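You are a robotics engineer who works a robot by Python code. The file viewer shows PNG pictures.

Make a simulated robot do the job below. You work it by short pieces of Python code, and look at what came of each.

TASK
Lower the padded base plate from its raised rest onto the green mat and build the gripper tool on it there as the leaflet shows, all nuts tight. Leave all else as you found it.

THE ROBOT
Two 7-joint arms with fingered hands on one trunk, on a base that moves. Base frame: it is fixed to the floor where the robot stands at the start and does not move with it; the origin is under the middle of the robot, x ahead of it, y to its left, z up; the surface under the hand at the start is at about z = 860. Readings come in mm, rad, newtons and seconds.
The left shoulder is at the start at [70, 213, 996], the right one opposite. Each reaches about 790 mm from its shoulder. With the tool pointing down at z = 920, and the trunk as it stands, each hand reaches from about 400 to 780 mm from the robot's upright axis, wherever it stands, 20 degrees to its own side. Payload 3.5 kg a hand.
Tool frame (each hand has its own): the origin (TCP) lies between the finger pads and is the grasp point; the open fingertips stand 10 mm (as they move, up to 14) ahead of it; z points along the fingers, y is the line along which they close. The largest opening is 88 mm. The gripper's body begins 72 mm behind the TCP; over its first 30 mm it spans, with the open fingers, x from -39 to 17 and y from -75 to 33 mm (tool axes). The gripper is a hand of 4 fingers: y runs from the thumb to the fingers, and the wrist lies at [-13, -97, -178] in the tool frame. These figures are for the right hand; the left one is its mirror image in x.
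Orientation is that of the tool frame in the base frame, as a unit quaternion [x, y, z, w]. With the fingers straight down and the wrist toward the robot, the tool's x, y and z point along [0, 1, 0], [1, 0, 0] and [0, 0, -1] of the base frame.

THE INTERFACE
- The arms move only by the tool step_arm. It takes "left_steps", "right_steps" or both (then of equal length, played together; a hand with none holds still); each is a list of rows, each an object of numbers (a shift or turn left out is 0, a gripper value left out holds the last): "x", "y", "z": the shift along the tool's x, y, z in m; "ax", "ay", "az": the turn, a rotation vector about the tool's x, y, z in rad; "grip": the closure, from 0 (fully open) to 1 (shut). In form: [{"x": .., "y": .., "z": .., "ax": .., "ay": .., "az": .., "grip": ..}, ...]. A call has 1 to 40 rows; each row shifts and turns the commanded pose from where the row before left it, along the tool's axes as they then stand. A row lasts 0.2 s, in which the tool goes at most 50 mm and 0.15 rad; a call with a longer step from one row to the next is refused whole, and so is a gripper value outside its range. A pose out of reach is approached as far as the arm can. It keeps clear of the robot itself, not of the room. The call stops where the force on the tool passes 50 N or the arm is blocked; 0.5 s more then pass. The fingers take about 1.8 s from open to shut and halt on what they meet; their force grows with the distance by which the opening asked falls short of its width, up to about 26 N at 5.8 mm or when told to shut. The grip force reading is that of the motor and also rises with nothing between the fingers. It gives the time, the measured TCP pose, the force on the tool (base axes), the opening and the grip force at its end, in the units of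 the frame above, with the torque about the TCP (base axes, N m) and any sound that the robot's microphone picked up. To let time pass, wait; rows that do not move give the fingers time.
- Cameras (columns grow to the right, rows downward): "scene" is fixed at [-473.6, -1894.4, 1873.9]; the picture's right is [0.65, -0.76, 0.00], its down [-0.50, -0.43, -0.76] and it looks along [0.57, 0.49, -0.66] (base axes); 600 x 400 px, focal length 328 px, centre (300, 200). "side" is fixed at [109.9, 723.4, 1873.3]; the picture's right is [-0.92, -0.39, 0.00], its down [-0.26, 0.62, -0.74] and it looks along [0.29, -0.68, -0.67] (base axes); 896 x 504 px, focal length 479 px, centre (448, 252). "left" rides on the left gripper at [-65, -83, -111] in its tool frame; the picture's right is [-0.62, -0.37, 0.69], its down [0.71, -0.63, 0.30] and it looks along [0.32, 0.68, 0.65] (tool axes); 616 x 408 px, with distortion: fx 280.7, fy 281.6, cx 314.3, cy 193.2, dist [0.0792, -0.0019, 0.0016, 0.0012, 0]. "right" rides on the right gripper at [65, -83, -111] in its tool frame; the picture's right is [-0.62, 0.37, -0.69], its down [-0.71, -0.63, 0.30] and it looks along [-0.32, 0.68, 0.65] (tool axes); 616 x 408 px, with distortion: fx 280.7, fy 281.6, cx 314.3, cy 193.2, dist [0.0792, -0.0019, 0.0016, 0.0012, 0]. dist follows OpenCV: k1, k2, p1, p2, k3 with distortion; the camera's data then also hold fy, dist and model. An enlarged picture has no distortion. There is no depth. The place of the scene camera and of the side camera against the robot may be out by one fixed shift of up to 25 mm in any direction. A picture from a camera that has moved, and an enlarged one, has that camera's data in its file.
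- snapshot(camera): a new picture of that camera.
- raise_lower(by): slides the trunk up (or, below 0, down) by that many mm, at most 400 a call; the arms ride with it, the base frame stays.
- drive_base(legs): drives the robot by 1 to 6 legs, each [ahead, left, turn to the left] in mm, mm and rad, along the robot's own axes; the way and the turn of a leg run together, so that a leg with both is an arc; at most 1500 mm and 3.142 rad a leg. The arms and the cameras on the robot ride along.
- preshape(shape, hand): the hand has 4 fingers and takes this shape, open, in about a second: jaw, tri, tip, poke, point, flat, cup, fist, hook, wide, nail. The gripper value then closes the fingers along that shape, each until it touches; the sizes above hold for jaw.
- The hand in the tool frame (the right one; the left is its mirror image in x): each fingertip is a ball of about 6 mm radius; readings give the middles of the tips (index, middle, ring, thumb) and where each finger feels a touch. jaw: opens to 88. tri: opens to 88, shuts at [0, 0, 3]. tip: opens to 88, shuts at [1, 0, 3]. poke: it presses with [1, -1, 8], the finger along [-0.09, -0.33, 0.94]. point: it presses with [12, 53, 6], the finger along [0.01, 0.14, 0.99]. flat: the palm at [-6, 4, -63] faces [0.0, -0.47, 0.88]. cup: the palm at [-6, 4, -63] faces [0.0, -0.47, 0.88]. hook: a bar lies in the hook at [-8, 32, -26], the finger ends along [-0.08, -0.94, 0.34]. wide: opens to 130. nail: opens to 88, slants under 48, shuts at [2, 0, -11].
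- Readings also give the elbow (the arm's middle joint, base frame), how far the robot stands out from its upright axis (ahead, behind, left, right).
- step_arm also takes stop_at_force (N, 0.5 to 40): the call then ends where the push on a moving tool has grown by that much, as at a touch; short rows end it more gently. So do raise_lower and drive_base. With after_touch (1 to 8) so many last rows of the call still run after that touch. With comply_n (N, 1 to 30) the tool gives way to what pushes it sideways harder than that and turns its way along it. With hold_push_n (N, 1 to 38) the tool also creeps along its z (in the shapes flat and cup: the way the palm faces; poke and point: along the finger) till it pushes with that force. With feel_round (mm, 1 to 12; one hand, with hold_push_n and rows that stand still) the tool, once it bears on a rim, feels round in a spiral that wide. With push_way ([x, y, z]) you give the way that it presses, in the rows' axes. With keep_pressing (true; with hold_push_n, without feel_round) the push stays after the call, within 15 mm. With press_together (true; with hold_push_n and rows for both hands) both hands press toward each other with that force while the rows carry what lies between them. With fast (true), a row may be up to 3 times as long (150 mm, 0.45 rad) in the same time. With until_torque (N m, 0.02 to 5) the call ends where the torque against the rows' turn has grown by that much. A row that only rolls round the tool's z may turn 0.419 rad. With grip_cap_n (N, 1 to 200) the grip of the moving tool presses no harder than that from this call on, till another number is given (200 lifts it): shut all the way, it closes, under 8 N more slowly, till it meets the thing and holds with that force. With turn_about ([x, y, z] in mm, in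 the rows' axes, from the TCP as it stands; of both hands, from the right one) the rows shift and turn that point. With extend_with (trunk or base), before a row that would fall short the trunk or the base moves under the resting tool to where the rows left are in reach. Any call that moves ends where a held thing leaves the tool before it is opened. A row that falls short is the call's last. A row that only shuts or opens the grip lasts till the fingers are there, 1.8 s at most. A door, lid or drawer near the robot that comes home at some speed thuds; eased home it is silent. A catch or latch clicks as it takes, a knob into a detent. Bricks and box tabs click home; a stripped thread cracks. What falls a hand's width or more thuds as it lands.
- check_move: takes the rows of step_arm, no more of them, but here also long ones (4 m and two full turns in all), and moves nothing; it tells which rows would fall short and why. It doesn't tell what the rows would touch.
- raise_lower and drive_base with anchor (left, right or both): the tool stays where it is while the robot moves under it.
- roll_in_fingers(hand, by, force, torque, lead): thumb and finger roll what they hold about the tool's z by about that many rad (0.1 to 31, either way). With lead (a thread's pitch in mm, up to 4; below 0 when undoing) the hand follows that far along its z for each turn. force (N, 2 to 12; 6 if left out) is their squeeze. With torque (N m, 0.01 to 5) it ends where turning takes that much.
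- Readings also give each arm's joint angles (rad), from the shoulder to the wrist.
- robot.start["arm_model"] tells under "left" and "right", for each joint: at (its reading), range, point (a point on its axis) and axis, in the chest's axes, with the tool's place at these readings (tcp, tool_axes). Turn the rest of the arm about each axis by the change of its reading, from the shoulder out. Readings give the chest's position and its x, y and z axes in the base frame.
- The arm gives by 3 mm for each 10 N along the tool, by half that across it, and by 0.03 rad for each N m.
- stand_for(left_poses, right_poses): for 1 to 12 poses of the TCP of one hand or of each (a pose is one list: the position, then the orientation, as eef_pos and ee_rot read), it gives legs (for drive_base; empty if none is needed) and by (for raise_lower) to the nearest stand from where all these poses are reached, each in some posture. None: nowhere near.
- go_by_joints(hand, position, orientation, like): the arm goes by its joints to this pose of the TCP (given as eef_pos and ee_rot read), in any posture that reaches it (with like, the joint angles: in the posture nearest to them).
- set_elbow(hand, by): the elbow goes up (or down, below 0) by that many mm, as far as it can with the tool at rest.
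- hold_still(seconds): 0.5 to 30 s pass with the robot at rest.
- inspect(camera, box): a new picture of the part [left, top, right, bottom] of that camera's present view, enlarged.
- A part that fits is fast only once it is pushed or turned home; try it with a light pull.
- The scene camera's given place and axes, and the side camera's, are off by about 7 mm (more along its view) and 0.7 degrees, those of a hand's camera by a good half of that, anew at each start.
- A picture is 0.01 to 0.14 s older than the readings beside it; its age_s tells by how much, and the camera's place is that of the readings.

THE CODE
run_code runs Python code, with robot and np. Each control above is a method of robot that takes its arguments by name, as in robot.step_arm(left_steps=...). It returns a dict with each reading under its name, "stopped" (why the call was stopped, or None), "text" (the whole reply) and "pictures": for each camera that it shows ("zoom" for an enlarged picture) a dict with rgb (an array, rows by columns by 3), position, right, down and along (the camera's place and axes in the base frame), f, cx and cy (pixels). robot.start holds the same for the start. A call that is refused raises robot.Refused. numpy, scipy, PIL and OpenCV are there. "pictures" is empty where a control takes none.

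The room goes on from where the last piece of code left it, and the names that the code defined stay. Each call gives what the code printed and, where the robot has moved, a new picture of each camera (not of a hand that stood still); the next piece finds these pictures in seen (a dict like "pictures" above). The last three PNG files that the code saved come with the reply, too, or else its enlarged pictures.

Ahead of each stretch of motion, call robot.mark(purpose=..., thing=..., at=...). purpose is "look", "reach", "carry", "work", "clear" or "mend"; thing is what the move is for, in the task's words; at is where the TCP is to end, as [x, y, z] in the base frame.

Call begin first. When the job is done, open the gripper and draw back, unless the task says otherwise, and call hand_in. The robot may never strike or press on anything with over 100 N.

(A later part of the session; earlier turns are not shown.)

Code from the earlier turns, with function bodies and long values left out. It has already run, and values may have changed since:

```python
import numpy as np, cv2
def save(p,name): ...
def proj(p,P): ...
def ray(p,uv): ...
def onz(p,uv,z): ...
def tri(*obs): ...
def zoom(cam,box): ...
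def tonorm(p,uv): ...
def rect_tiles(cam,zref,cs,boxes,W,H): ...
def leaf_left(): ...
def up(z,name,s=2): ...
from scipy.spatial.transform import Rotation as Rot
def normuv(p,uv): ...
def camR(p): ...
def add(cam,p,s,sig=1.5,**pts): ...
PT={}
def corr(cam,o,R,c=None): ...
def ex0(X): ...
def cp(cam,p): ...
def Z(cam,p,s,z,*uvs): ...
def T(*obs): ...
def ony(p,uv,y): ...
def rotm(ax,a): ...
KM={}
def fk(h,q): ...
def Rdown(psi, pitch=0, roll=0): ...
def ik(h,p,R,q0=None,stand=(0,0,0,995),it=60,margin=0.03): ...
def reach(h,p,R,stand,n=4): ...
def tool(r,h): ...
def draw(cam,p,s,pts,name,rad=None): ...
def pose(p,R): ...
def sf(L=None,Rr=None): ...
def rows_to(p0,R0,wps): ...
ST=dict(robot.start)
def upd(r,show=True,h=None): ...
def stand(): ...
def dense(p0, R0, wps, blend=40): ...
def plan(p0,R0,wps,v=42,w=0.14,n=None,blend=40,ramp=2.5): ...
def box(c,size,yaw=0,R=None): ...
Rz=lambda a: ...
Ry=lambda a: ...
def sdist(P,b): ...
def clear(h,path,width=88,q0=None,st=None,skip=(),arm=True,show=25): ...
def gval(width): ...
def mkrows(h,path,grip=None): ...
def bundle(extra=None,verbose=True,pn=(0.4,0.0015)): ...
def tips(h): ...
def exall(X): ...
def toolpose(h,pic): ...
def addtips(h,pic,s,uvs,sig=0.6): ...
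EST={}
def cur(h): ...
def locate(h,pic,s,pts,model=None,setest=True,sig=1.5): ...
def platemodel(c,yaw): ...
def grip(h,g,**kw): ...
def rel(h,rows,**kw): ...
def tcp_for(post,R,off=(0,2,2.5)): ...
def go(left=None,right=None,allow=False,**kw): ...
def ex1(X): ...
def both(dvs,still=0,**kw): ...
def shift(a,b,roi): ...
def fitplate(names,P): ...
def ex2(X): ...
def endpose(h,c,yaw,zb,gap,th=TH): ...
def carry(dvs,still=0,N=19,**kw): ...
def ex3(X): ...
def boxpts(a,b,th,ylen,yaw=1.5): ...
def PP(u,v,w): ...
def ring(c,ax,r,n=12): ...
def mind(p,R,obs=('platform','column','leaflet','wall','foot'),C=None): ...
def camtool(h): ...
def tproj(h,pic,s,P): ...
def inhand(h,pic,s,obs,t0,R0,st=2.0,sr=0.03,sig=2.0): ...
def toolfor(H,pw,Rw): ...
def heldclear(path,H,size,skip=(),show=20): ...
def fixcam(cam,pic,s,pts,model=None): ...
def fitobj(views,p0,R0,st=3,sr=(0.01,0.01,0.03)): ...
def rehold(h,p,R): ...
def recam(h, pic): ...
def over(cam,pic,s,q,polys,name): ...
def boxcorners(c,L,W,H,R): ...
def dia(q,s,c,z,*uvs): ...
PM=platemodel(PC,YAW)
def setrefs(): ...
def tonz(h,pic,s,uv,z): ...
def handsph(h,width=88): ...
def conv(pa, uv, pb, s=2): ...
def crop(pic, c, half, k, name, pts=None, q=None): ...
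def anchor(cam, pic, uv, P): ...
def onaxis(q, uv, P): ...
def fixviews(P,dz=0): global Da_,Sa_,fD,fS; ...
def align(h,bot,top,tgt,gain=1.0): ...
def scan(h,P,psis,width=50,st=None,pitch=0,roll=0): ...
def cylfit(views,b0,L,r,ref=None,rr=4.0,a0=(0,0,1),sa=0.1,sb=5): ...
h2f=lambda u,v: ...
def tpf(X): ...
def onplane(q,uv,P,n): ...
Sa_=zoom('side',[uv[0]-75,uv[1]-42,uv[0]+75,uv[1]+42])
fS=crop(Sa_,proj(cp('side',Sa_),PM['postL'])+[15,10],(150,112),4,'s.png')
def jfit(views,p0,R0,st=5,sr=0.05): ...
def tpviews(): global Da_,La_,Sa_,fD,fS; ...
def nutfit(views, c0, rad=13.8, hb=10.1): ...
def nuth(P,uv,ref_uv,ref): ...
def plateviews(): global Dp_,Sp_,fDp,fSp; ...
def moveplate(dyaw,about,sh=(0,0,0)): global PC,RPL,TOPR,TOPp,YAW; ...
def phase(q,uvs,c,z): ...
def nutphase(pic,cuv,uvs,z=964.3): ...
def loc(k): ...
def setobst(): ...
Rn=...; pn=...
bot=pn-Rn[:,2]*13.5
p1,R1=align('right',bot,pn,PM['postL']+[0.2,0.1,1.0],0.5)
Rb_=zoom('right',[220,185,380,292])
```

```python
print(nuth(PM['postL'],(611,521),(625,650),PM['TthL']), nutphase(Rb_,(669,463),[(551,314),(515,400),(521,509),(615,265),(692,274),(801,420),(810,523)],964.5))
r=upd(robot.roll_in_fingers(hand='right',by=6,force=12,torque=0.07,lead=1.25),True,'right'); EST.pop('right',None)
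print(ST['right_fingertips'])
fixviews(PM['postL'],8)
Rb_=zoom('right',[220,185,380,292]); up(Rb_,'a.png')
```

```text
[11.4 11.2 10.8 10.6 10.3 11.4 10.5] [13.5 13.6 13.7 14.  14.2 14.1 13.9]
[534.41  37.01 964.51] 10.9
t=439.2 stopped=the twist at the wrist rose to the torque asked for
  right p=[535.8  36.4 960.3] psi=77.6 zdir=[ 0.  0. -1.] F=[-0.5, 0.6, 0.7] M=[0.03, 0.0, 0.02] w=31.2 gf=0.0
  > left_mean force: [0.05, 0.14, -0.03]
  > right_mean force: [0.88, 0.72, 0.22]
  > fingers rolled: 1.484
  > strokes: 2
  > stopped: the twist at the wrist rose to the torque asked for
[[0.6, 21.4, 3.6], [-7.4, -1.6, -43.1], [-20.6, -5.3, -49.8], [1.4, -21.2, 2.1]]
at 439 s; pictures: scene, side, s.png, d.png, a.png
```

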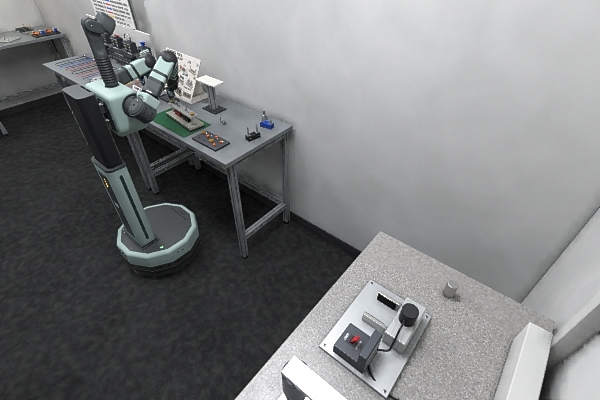

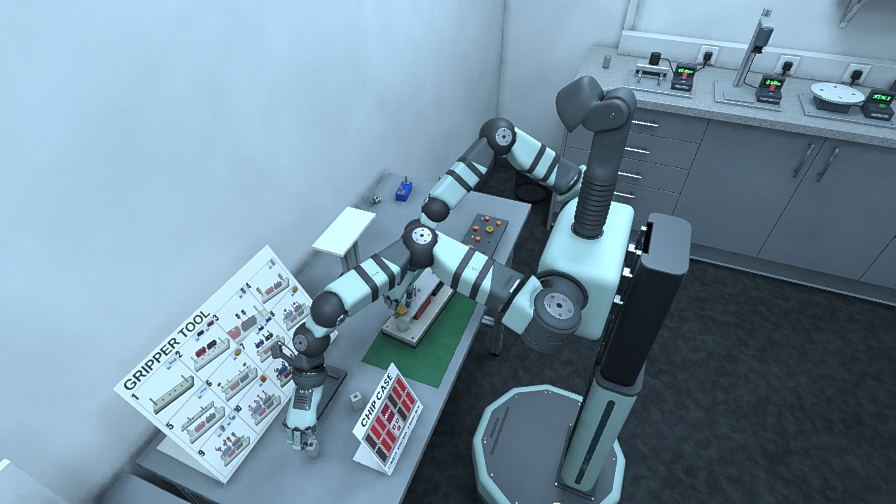

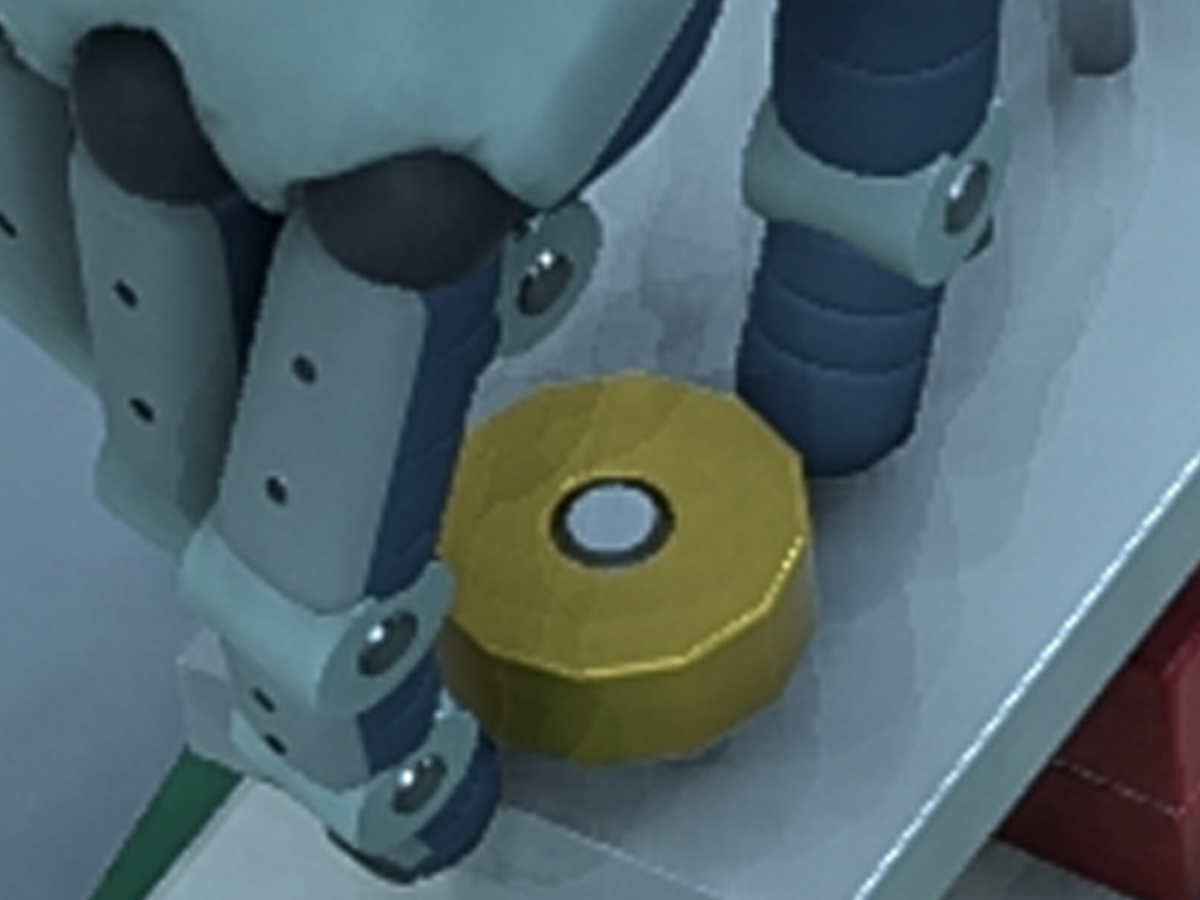

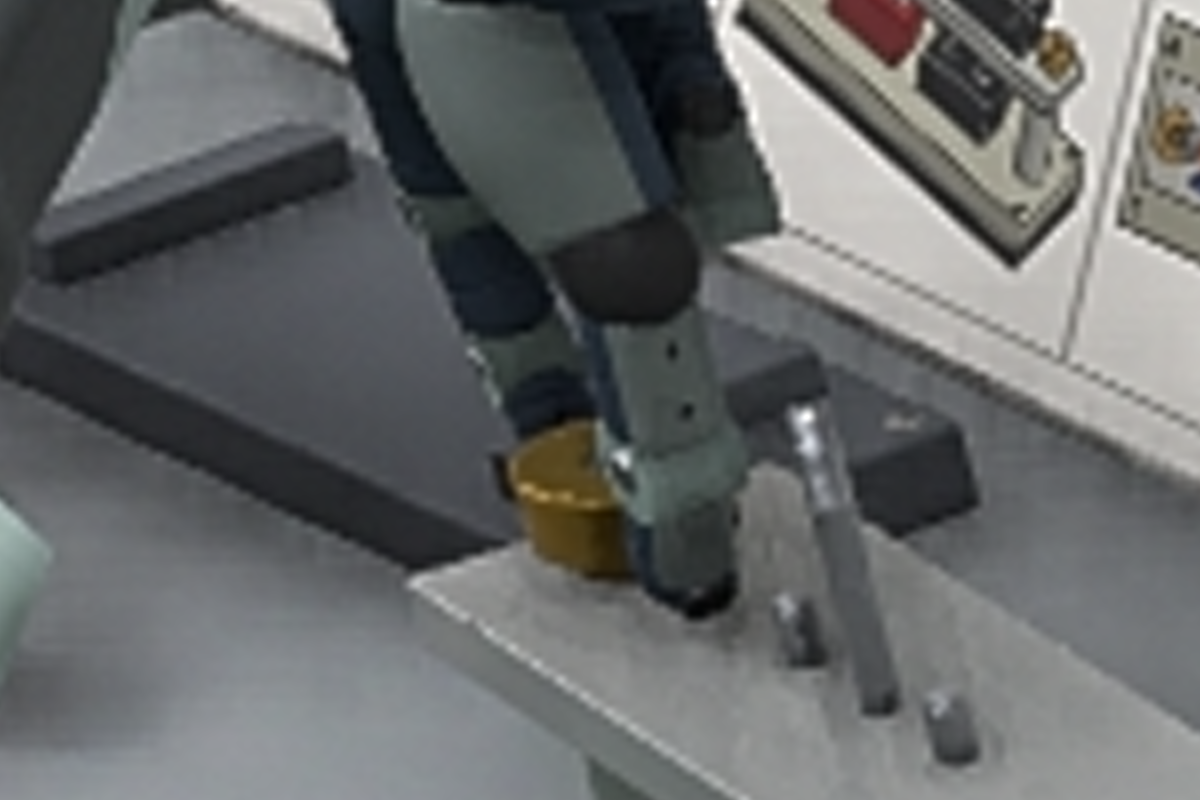

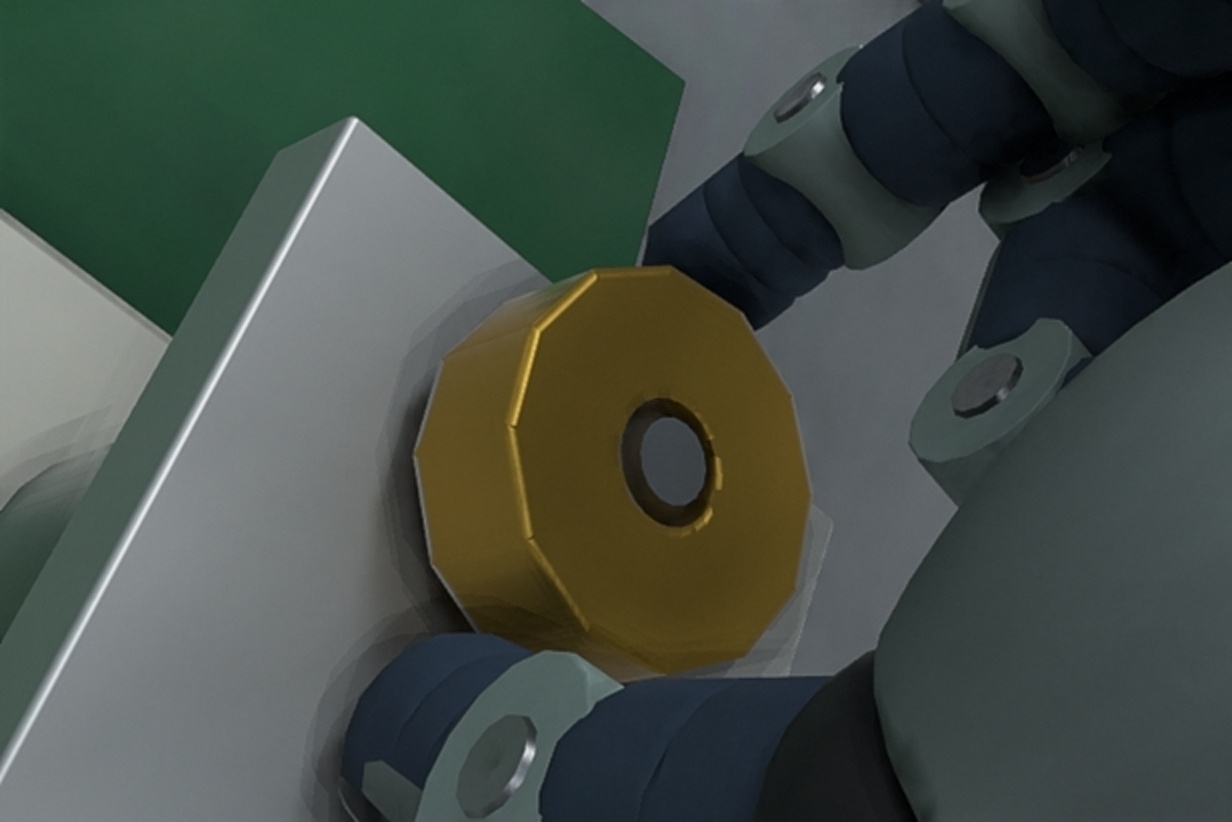

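```python
phL=nutphase(Rb_,(669,463),[(536,331),(513,427),(529,538),(597,270),(671,265),(792,395),(812,495),(795,591),(746,657)],964.3); print(phL)
def nullspace(h,p,R,st=None,q0=None):
    st=st or stand(); out=[]
    for sg in (1,-1):
        q=np.array(ST[h+'_joint angles'] if q0 is None else q0); L=[]; prev=None
        for i in range(80):
            t,Rt,P,A=fk(h,q); J=np.vstack([np.cross(A,t-P).T/300,A.T]); n=np.linalg.svd(J)[2][-1]
            if prev is None: n=n*sg
            elif n@prev<0: n=-n
            prev=n; q2,e,Jp=ik(h,p,R,q+0.12*n,st)
            if e>1 or np.abs(q2-q).max()<0.02: break
            q=q2; L.append((q.copy(),Jp))
        out.append(L)
    return out[1][::-1]+out[0]
def sight(J,targets,cam=np.array([110,723,1873.])):
    S=np.vstack([np.linspace(J[0],J[3],8),np.linspace(J[3],J[4],8)]); m=1e9
    for T_ in targets:
        d=(T_-cam)/np.linalg.norm(T_-cam); e=(S-cam)-np.outer((S-cam)@d,d); m=min(m,np.linalg.norm(e,axis=1).min())
    return m
tg=[PP(0,v,w) for v in(-100,0,100) for w in (60,130)]
pl,Rl=tool(ST,'left')
for q,J in nullspace('left',pl,Rl)[::3]: print(q.round(2),J[3].round(0),round(sight(J,tg)))
print(KM['left']['rng'].T.round(2))
```

```text
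[19.1 18.6 18.6 17.7 18.5 19.1 18.9 18.4 19.4] [13.5 13.4 13.6 13.8 14.  13.8 13.8 13.8 13.9]
18.7
[ 2.23  0.68  0.41  1.33  1.44 -0.15  0.62] [ 377.  262. 1270.] 8
[ 2.28  0.59  0.23  1.38  1.29 -0.27  0.69] [ 382.  244. 1286.] 17
[ 2.31  0.47  0.02  1.44  1.09 -0.39  0.79] [ 389.  218. 1302.] 14
[ 2.31  0.34 -0.17  1.49  0.87 -0.49  0.92] [ 397.  189. 1312.] 12
[ 2.29  0.22 -0.34  1.53  0.63 -0.56  1.05] [ 407.  159. 1316.] 10
[ 2.25  0.1  -0.51  1.56  0.37 -0.61  1.19] [ 417.  131. 1311.] 10
[ 2.19  0.01 -0.69  1.57  0.12 -0.63  1.33] [ 427.  106. 1300.] 2
[ 2.11 -0.08 -0.86  1.57 -0.14 -0.63  1.47] [ 438.   86. 1283.] 2
[ 2.02 -0.14 -1.04  1.56 -0.39 -0.61  1.61] [ 448.   71. 1261.] 6
[ 1.91 -0.18 -1.23  1.53 -0.63 -0.56  1.75] [ 457.   62. 1235.] 17
[ 1.75 -0.19 -1.49  1.47 -0.94 -0.46  1.92] [ 466.   59. 1196.] 14
[ 1.62 -0.17 -1.7   1.42 -1.15 -0.36  2.03] [ 470.   64. 1166.] 20
[ 1.5  -0.13 -1.91  1.36 -1.34 -0.23  2.13] [ 471.   74. 1136.] 16
[[-1.15 -0.4  -2.57  0.03 -1.47 -2.01 -3.  ]
 [ 2.97  2.57  2.57  2.51  1.47  2.01  3.  ]]
at 439 s; pictures: none, as the robot has not moved
```

```python
RW=Rdown(15); pW=np.array([566,396,965.])
qt,e,J=ik('left',pW,RW,[2.5,1.4,0.45,1.6,0.85,0.1,-1.2],stand()); print(qt.round(2),e,J[3].round(0),sight(J,tg))
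for q,J in nullspace('left',pW,RW,q0=qt)[::4]: print('  ',q.round(2),J[3].round(0),round(sight(J,tg)))
q0=np.array(ST['left_joint angles']); st=stand(); o=np.array([st[0]+7,st[1],st[3]-1])
for s in np.linspace(0,1,9):
    t,Rt_,P,A=fk('left',q0+(qt-q0)*s); print((t+o).round(0),Rt_[:,2].round(2),(P[3]+o).round(0))
r=go(left=[(pW,RW)],dry=True)
```

```text
[ 2.8   1.52  0.51  1.66  1.12  0.16 -1.24] 0.2621635077452413 [ 207.  379. 1165.] 142.2095168942175
   [ 0.87  1.52  2.54  1.64  1.22  0.22 -1.29] [ 212.  379. 1144.] 147
   [ 0.98  1.53  2.42  1.64  1.21  0.22 -1.28] [ 211.  379. 1146.] 147
   [ 1.31  1.54  2.07  1.64  1.19  0.21 -1.28] [ 210.  379. 1150.] 146
   [ 1.64  1.54  1.72  1.65  1.18  0.2  -1.27] [ 210.  379. 1153.] 145
   [ 1.97  1.54  1.38  1.65  1.17  0.19 -1.26] [ 209.  379. 1155.] 145
   [ 2.31  1.54  1.03  1.65  1.16  0.18 -1.26] [ 209.  379. 1158.] 144
   [ 2.64  1.53  0.68  1.66  1.14  0.17 -1.25] [ 208.  379. 1162.] 143
[571. 393. 962.] [ 0.01 -0.   -1.  ] [ 463.   57. 1218.]
[546. 434. 928.] [-0.01 -0.11 -0.99] [ 454.  118. 1245.]
[528. 451. 893.] [-0.03 -0.19 -0.98] [ 431.  176. 1266.]
[523. 447. 864.] [-0.05 -0.24 -0.97] [ 399.  229. 1278.]
[532. 429. 849.] [-0.07 -0.26 -0.96] [ 359.  276. 1279.]
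[549. 407. 855.] [-0.08 -0.24 -0.97] [ 317.  315. 1268.]
[567. 390. 880.] [-0.08 -0.19 -0.98] [ 276.  346. 1244.]
[576. 384. 921.] [-0.05 -0.11 -0.99] [ 239.  367. 1210.]
[569. 393. 965.] [ 0.  0. -1.] [ 210.  378. 1165.]
14 rows; ['every row is in reach']
at 439 s; pictures: scene, side
```

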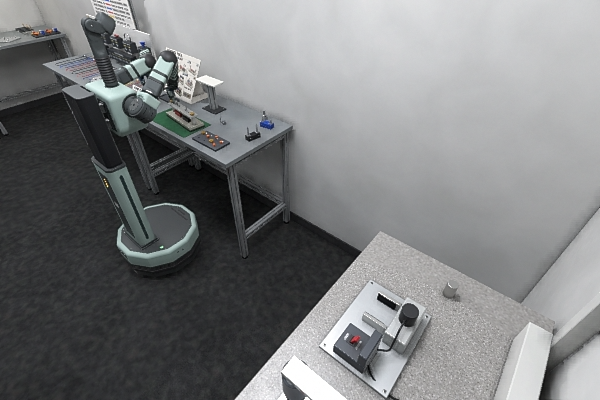

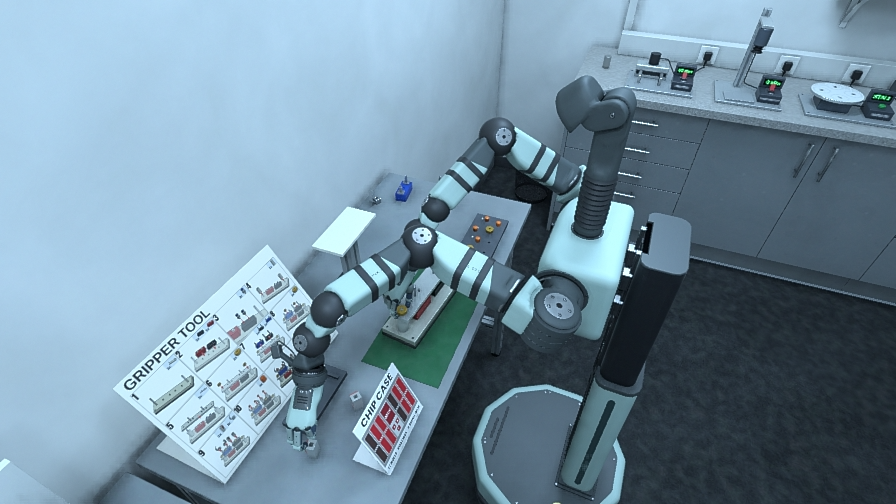

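```python
EST.pop('left',None)
psi=(phL+15)%30+90; RK=Rdown(psi)
qq=locate('right',Rb_,2,{'postL':(673,461),'TNL':(352,118)},model=PM)
tK=PM['postL']*[1,1,0]+[0,0,962.0]
robot.mark(purpose='work',thing='second big nut',at=[float(x) for x in tK])
r=go(left=[(pW,RW)],right=[(tK,RK)],gr=gval(36))
print(ST['left_elbow'],ST['left_joint angles'])
Rb_=zoom('right',[220,185,380,292]); up(Rb_,'a.png')
```

```text
right shift [-1.1 -1.2  2.2] [ 0.19  0.11 -0.19] res 2.9 tool [533.5  36.6 962.7] reading [535.8, 36.4, 960.3]
t=442.4 stopped=None
  left p=[565.6 394.1 965. ] psi=14.8 zdir=[ 0.001  0.002 -1.   ] F=[0.3, -0.6, 0.3] M=[0.03, 0.04, -0.03] w=41.7 gf=0.0
  right p=[536.5  35.7 958.7] psi=93.8 zdir=[-0.002 -0.008 -1.   ] F=[-0.4, 0.4, 0.6] M=[-0.01, 0.02, 0.02] w=35.8 gf=0.1
  > left joints allow a turn about the tool's z of: [1.047, -3.142]
  > right joints allow a turn about the tool's z of: [0.873, -0.873]
[436.3, 152.4, 1263.7] [1.991, 0.143, -1.367, 1.634, -1.253, 0.251, 0.03]
at 442 s; pictures: scene, right, left, side, a.png
```

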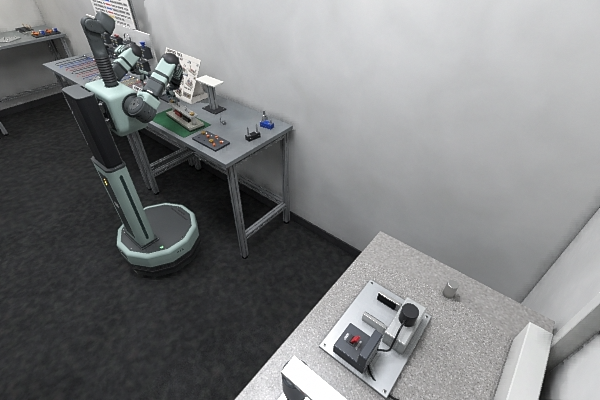

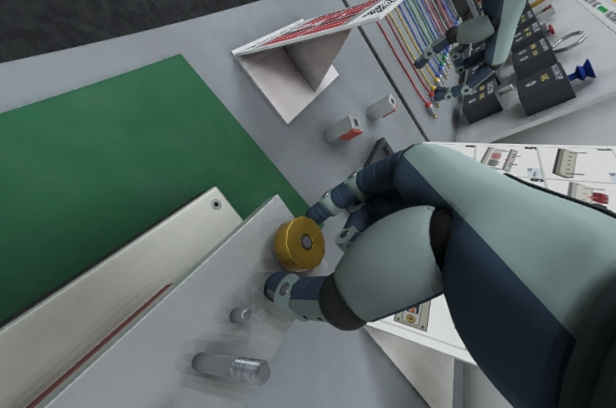

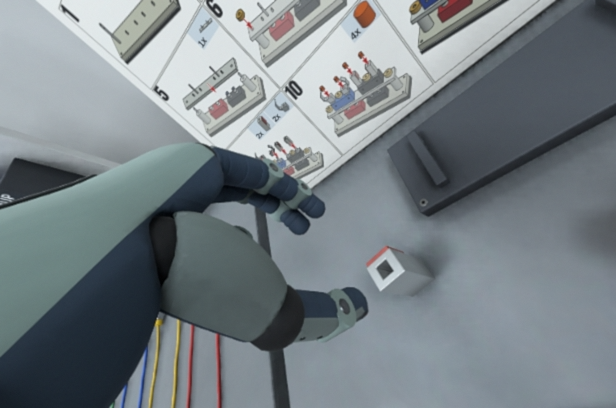

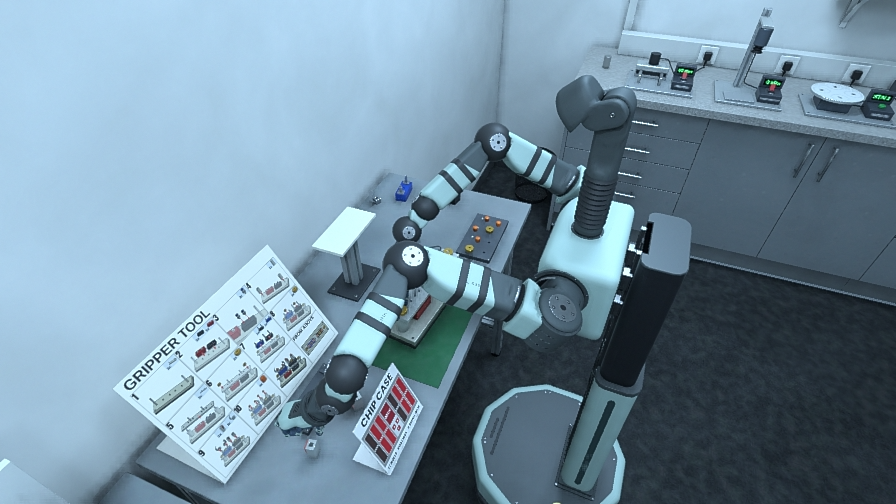

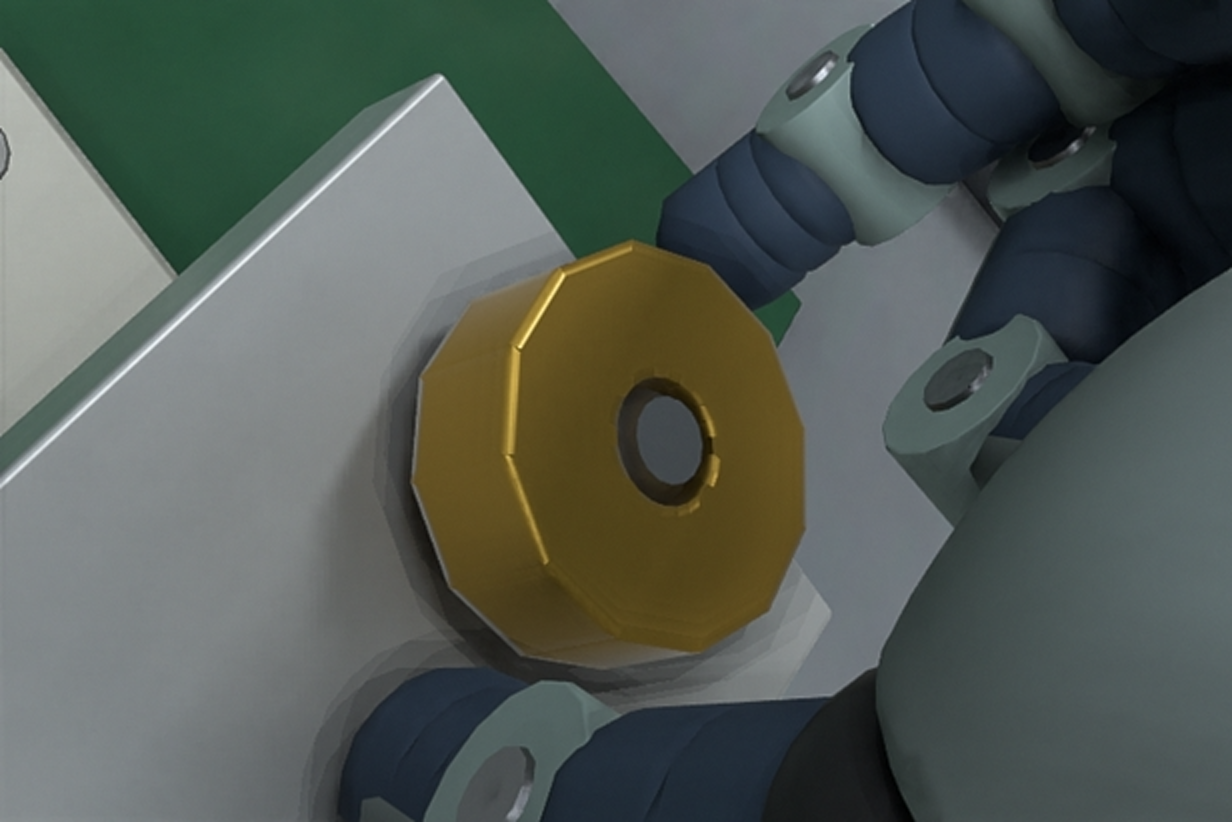

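```python
robot.mark(purpose='clear',thing='left arm',at=ST['left_eef_pos'])
r=upd(robot.set_elbow(hand='left',by=-85),True,'left'); print(ST['left_elbow'],ST['left_joint angles'])
Rb_=zoom('right',[220,185,380,292]); up(Rb_,'a.png')
```

```text
t=443.5 stopped=None
  left p=[565.2 394.1 965.3] psi=15.0 zdir=[ 0.001  0.002 -1.   ] F=[0.3, 0.4, -0.2] M=[0.02, -0.01, 0.01] w=41.7 gf=0.0
  > left hand out of reach, approached as far as the arm can: row 1
[451.2, 148.1, 1213.4] [1.812, 0.122, -1.58, 1.583, -1.464, 0.407, 0.126]
at 444 s; pictures: scene, side, a.png
```

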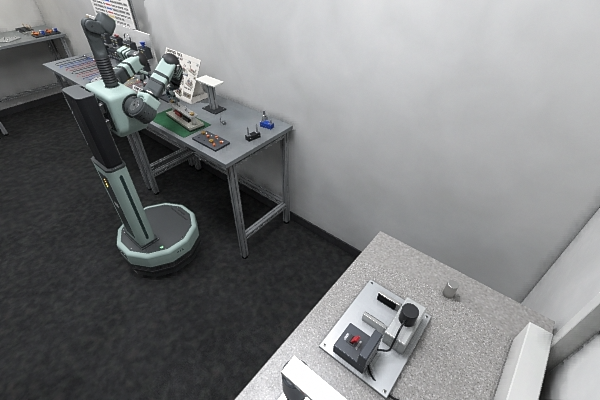

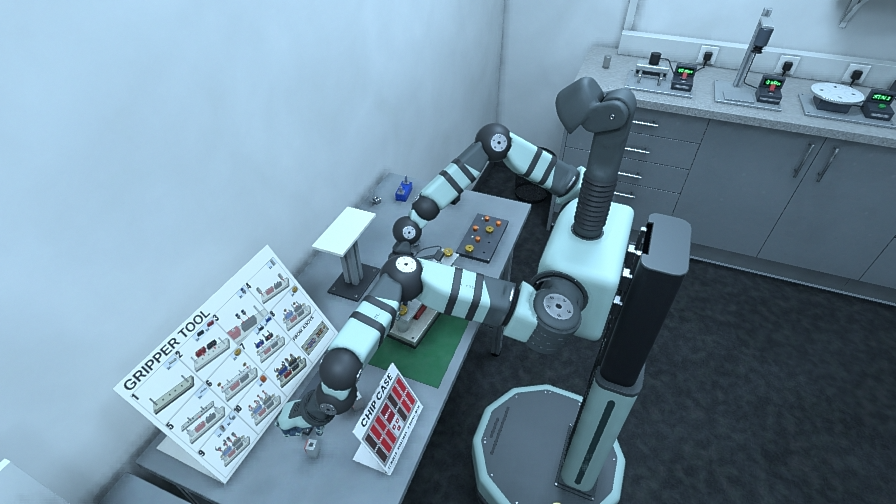

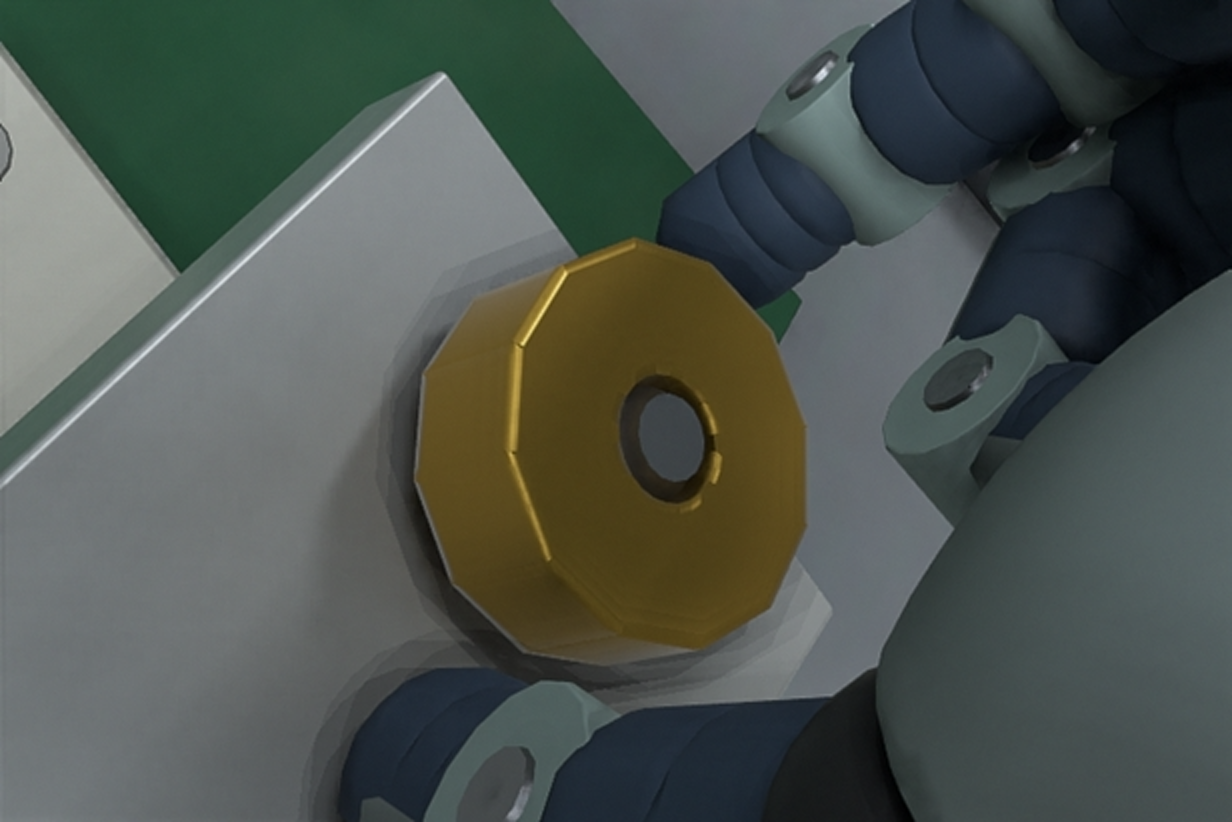

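```python
qq=locate('right',Rb_,2,{'postL':(671,437),'TNL':(442,72),'TFL':(833,610)},model=PM)
robot.mark(purpose='work',thing='second big nut',at=[float(x) for x in tK])
r=go(right=[(tK,RK)],v=3)
grip('right',gval(13),grip_cap_n=26)
Rb_=zoom('right',[220,185,380,292]); up(Rb_,'a.png')
r=rel('right',[dict(az=0.05)]*9+[{}]*2,until_torque=0.21,stop_at_force=5)
print(ST['right_fingertips'])
Rc_=zoom('right',[220,185,380,292]); up(Rc_,'b.png')
```

```text
right shift [-0.5 -0.3  0.6] [0.25 0.13 0.06] res 5.1 tool [535.2  36.2 961.6] reading [536.3, 35.4, 958.9]
t=444.2 stopped=None
  right p=[534.1  36.5 960.8] psi=93.8 zdir=[ 0.004 -0.006 -1.   ] F=[0.7, -0.9, 0.2] M=[0.0, -0.01, -0.01] w=35.8 gf=0.1
  > right joints allow a turn about the tool's z of: [0.873, -0.873]
t=445.5 stopped=None
  right p=[539.   36.8 959.3] psi=93.7 zdir=[ 0.008 -0.004 -1.   ] F=[5.5, 0.3, -0.2] M=[0.05, 0.02, -0.04] w=18.4 gf=25.4
  > left_mean force: [0.08, -0.14, 0.04]
  > right_mean force: [1.57, 0.39, 0.02]
  > right_touch: [[1.3, 13.6, 3.2], -, -, [-1.3, -12.2, 1.9]]
  > right joints allow a turn about the tool's z of: [0.873, -0.873]
  tips [[-0.2, 14.7, 3.2], [-6.7, -3.1, -44.4], [-21.0, -6.0, -51.2], [-1.7, -14.9, 1.3]]
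t=448.2 stopped=None
  right p=[538.3  34.7 959.9] psi=67.9 zdir=[ 0.006  0.001 -1.   ] F=[4.4, -1.7, -0.3] M=[-0.03, -0.03, 0.08] w=14.9 gf=9.7
  > left_mean force: [0.16, 0.07, -0.12]
  > right_mean force: [6.01, -1.38, 0.03]
  > right_touch: [[0.9, 12.2, 2.2], -, -, [0.6, -12.0, 1.6]]
  > right joints allow a turn about the tool's z of: [0.349, -1.396]
[[-0.5, 12.9, 3.2], [-8.0, -2.2, -50.1], [-21.5, -3.6, -55.0], [0.3, -13.4, 2.2]]
at 448 s; pictures: scene, right, side, a.png, b.png
```

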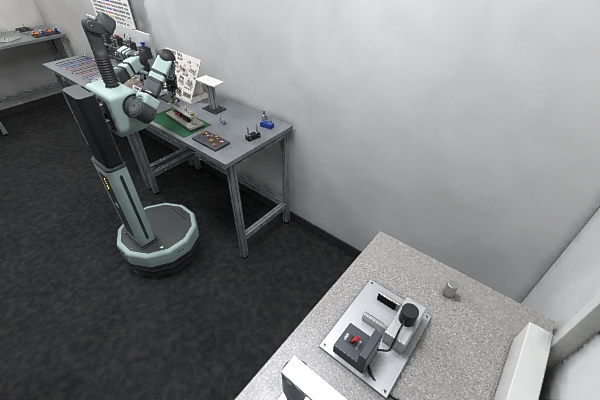

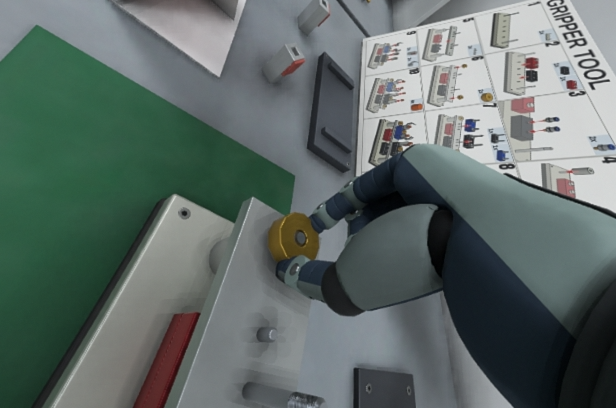

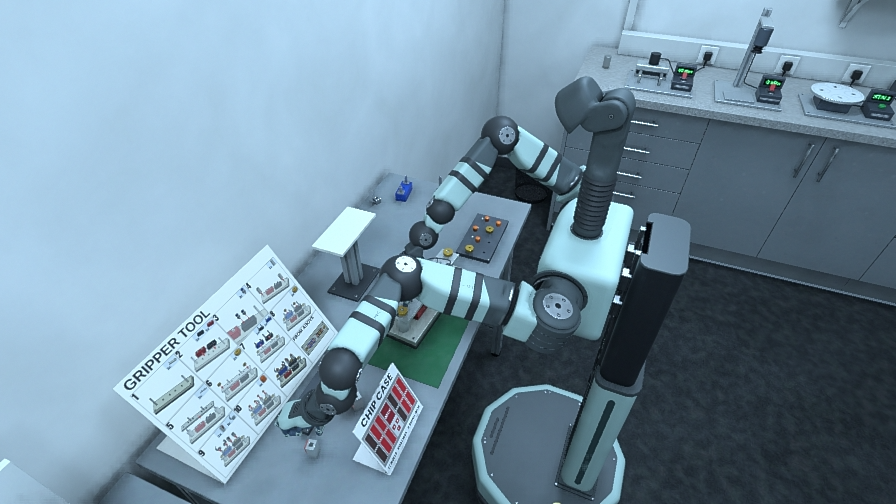

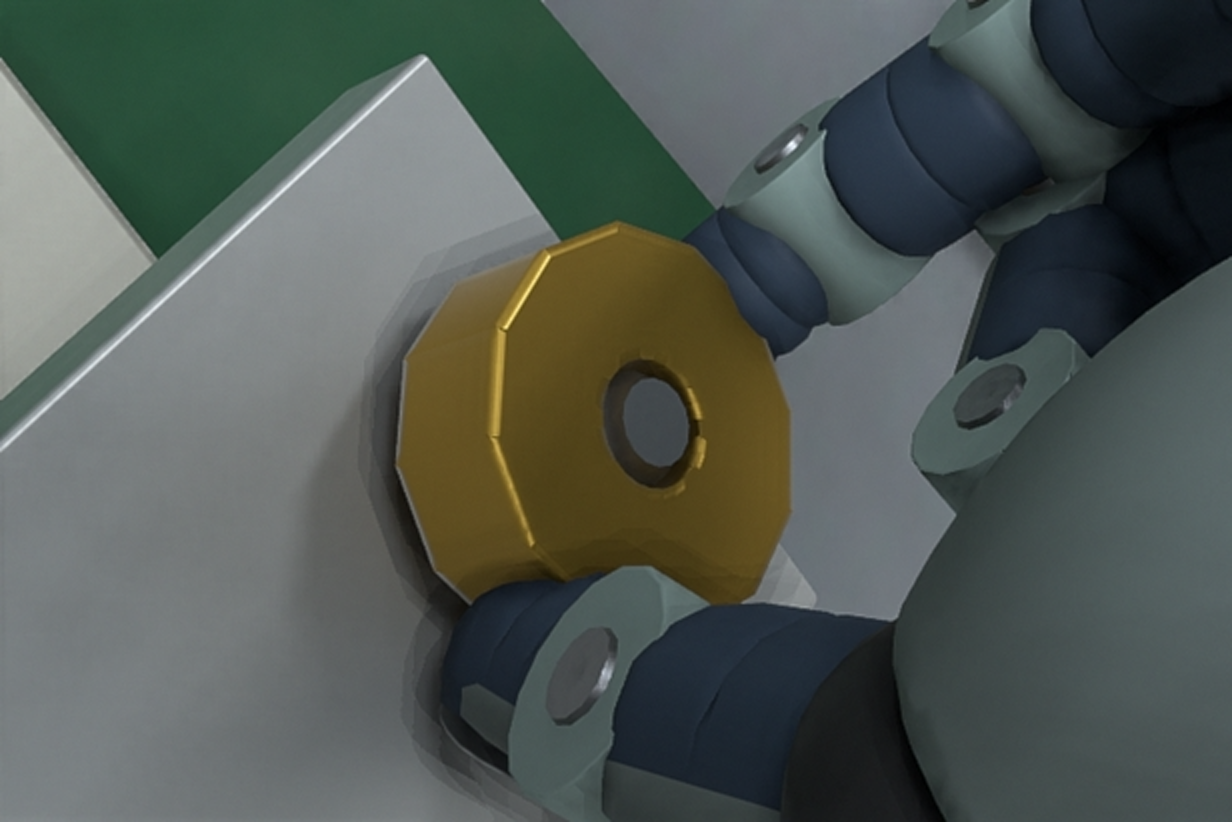

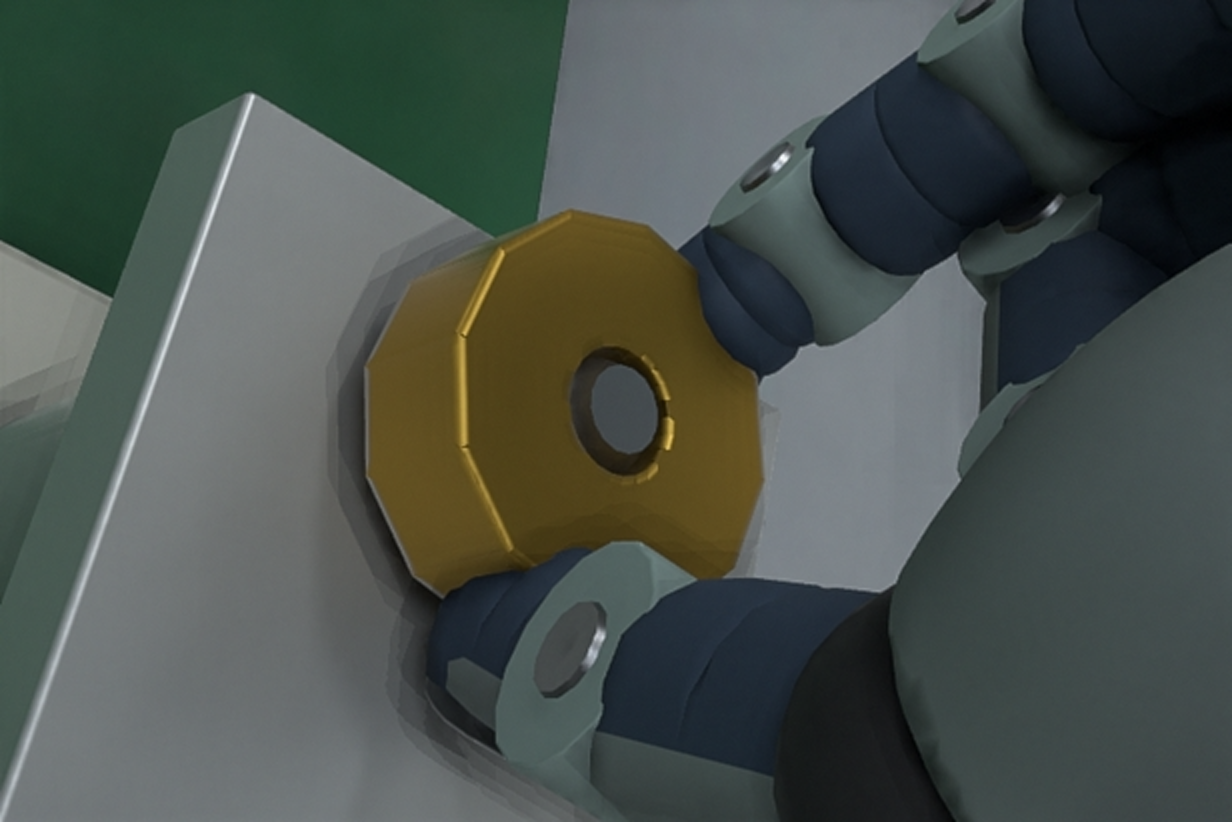

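```python
grip('right',gval(38))
robot.mark(purpose='clear',thing='left arm',at=ST['left_eef_pos'])
r=upd(robot.set_elbow(hand='left',by=140),True,'left'); print(ST['left_elbow'],ST['left_joint angles'])
pl,Rl=tool(ST,'left')
for q,J in nullspace('left',pl,Rl)[::3]: print(q.round(2),J[3].round(0),round(sight(J,tg)))
```

```text
t=450.7 stopped=None
  right p=[539.6  32.9 960.2] psi=67.9 zdir=[ 0.006 -0.001 -1.   ] F=[0.0, 0.5, 0.1] M=[0.01, 0.01, -0.01] w=37.4 gf=0.0
  > left_mean force: [-0.17, -0.03, -0.11]
  > right_mean force: [0.9, 0.15, -0.12]
  > right joints allow a turn about the tool's z of: [0.349, -1.396]
  tips [[0.5, 25.5, 3.4], [-6.7, -3.2, -40.0], [-21.0, -5.9, -47.2], [0.4, -25.8, 3.1]]
t=452.4 stopped=None
  left p=[565.1 394.4 964.6] psi=15.0 zdir=[ 0.001  0.002 -1.   ] F=[0.2, 0.5, -0.2] M=[-0.01, 0.03, -0.01] w=41.7 gf=0.0
[322.7, 235.2, 1349.6] [2.592, 0.466, -0.749, 1.752, -0.412, -0.101, -0.408]
[ 2.93  0.91 -0.36  1.77  0.32 -0.11 -0.8 ] [ 234.  325. 1309.] 88
[ 2.83  0.75 -0.48  1.77  0.08 -0.13 -0.67] [ 260.  297. 1334.] 62
[ 2.71  0.6  -0.61  1.77 -0.17 -0.12 -0.54] [ 291.  267. 1348.] 39
[ 2.54  0.42 -0.79  1.75 -0.49 -0.08 -0.37] [ 337.  227. 1348.] 6
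[ 2.39  0.31 -0.94  1.73 -0.72 -0.02 -0.24] [ 371.  200. 1334.] 9
[ 2.24  0.22 -1.1   1.7  -0.94  0.07 -0.13] [ 402.  177. 1310.] 6
[ 2.08  0.16 -1.27  1.66 -1.15  0.18 -0.02] [ 428.  161. 1277.] 16
[ 1.91  0.12 -1.46  1.62 -1.35  0.32  0.07] [ 447.  152. 1238.] 17
at 452 s; pictures: scene, right, side
```

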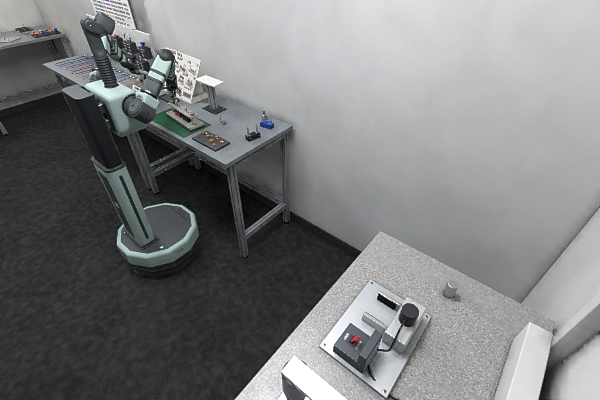

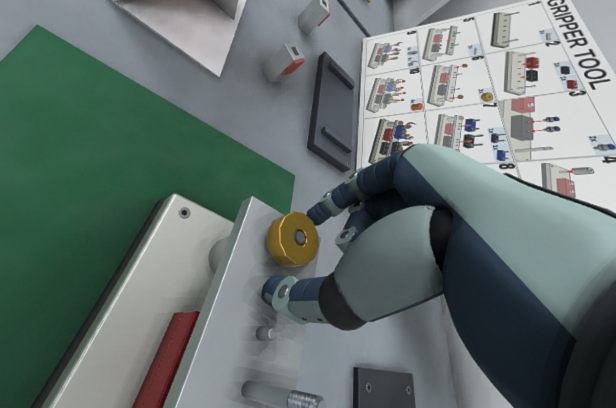

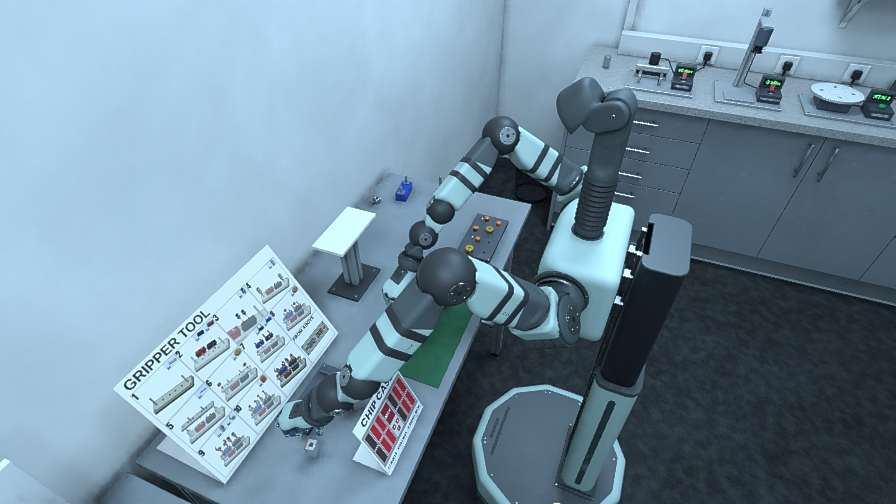

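```python
pW2=np.array([566,396,975.])
q0=np.array(ST['left_joint angles']); st=stand(); o=np.array([st[0]+7,st[1],st[3]-1])
for seed in ([2.9,0.95,-0.3,1.77,0.35,-0.11,-0.8],[2.85,1.3,0.2,1.7,0.9,0.0,-1.1]):
    qt,e,J=ik('left',pW2,RW,seed,st); print(qt.round(2),e,J[3].round(0),sight(J,tg))
    for s in np.linspace(0,1,5):
        t,Rt_,P,A=fk('left',q0+(qt-q0)*s); print('   ',(t+o).round(0),Rt_[:,2].round(2),(P[3]+o).round(0))
```

```text
[ 2.94  0.88 -0.37  1.76  0.31 -0.14 -0.79] 0.02151661920319338 [ 235.  320. 1316.] 80.36873268530067
    [569. 395. 969.] [ 0.01  0.   -1.  ] [ 325.  236. 1351.]
    [568. 401. 966.] [ 0.01  0.01 -1.  ] [ 302.  259. 1349.]
    [568. 403. 966.] [ 0.01  0.02 -1.  ] [ 279.  281. 1342.]
    [569. 400. 969.] [ 0.01  0.01 -1.  ] [ 257.  301. 1331.]
    [569. 393. 975.] [-0.  0. -1.] [ 237.  319. 1316.]
[ 2.91  1.47  0.38  1.66  1.11  0.13 -1.21] 0.0092916339182728 [ 207.  379. 1177.] 134.69056587882713
    [569. 395. 969.] [ 0.01  0.   -1.  ] [ 325.  236. 1351.]
    [587. 394. 941.] [ 0.03  0.03 -1.  ] [ 294.  290. 1324.]
    [600. 388. 940.] [ 0.04  0.04 -1.  ] [ 263.  332. 1284.]
    [596. 387. 956.] [ 0.03  0.03 -1.  ] [ 234.  362. 1235.]
    [569. 393. 975.] [ 0.  0. -1.] [ 210.  378. 1177.]
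at 452 s; pictures: none, as the robot has not moved
```

```python
r=upd(robot.go_by_joints(hand='left',position=[float(x) for x in pW2],orientation=[float(x) for x in Rot.from_matrix(RW).as_quat()],like=[float(x) for x in qt]),True,'left'); EST.pop('left',None)
print(ST['left_elbow'],ST['left_joint angles'])
EST.pop('right',None)
Rb_=zoom('right',[160,170,380,340]); up(Rb_,'a.png')
qq=recam('right',Rb_)
for nme in ['postL','TNL','TdA','p_FL']: print(nme,(proj(qq,PM[nme])*2).round(0))
seen['side']=robot.snapshot(camera='side')['pictures']['side']; plateviews()
```

```text
t=454.8 stopped=None
  left p=[565.9 394.9 974.8] psi=15.0 zdir=[ 0.003 -0.002 -1.   ] F=[0.7, -0.2, 0.6] M=[-0.03, -0.03, 0.02] w=41.7 gf=0.1
[205.5, 375.7, 1174.0] [2.861, 1.482, 0.464, 1.646, 1.134, 0.133, -1.223]
postL [760. 329.]
TNL [526. 119.]
TdA [626. 779.]
p_FL [200. 207.]
at 455 s; pictures: scene, left, side, a.png, s.png, d.png
```

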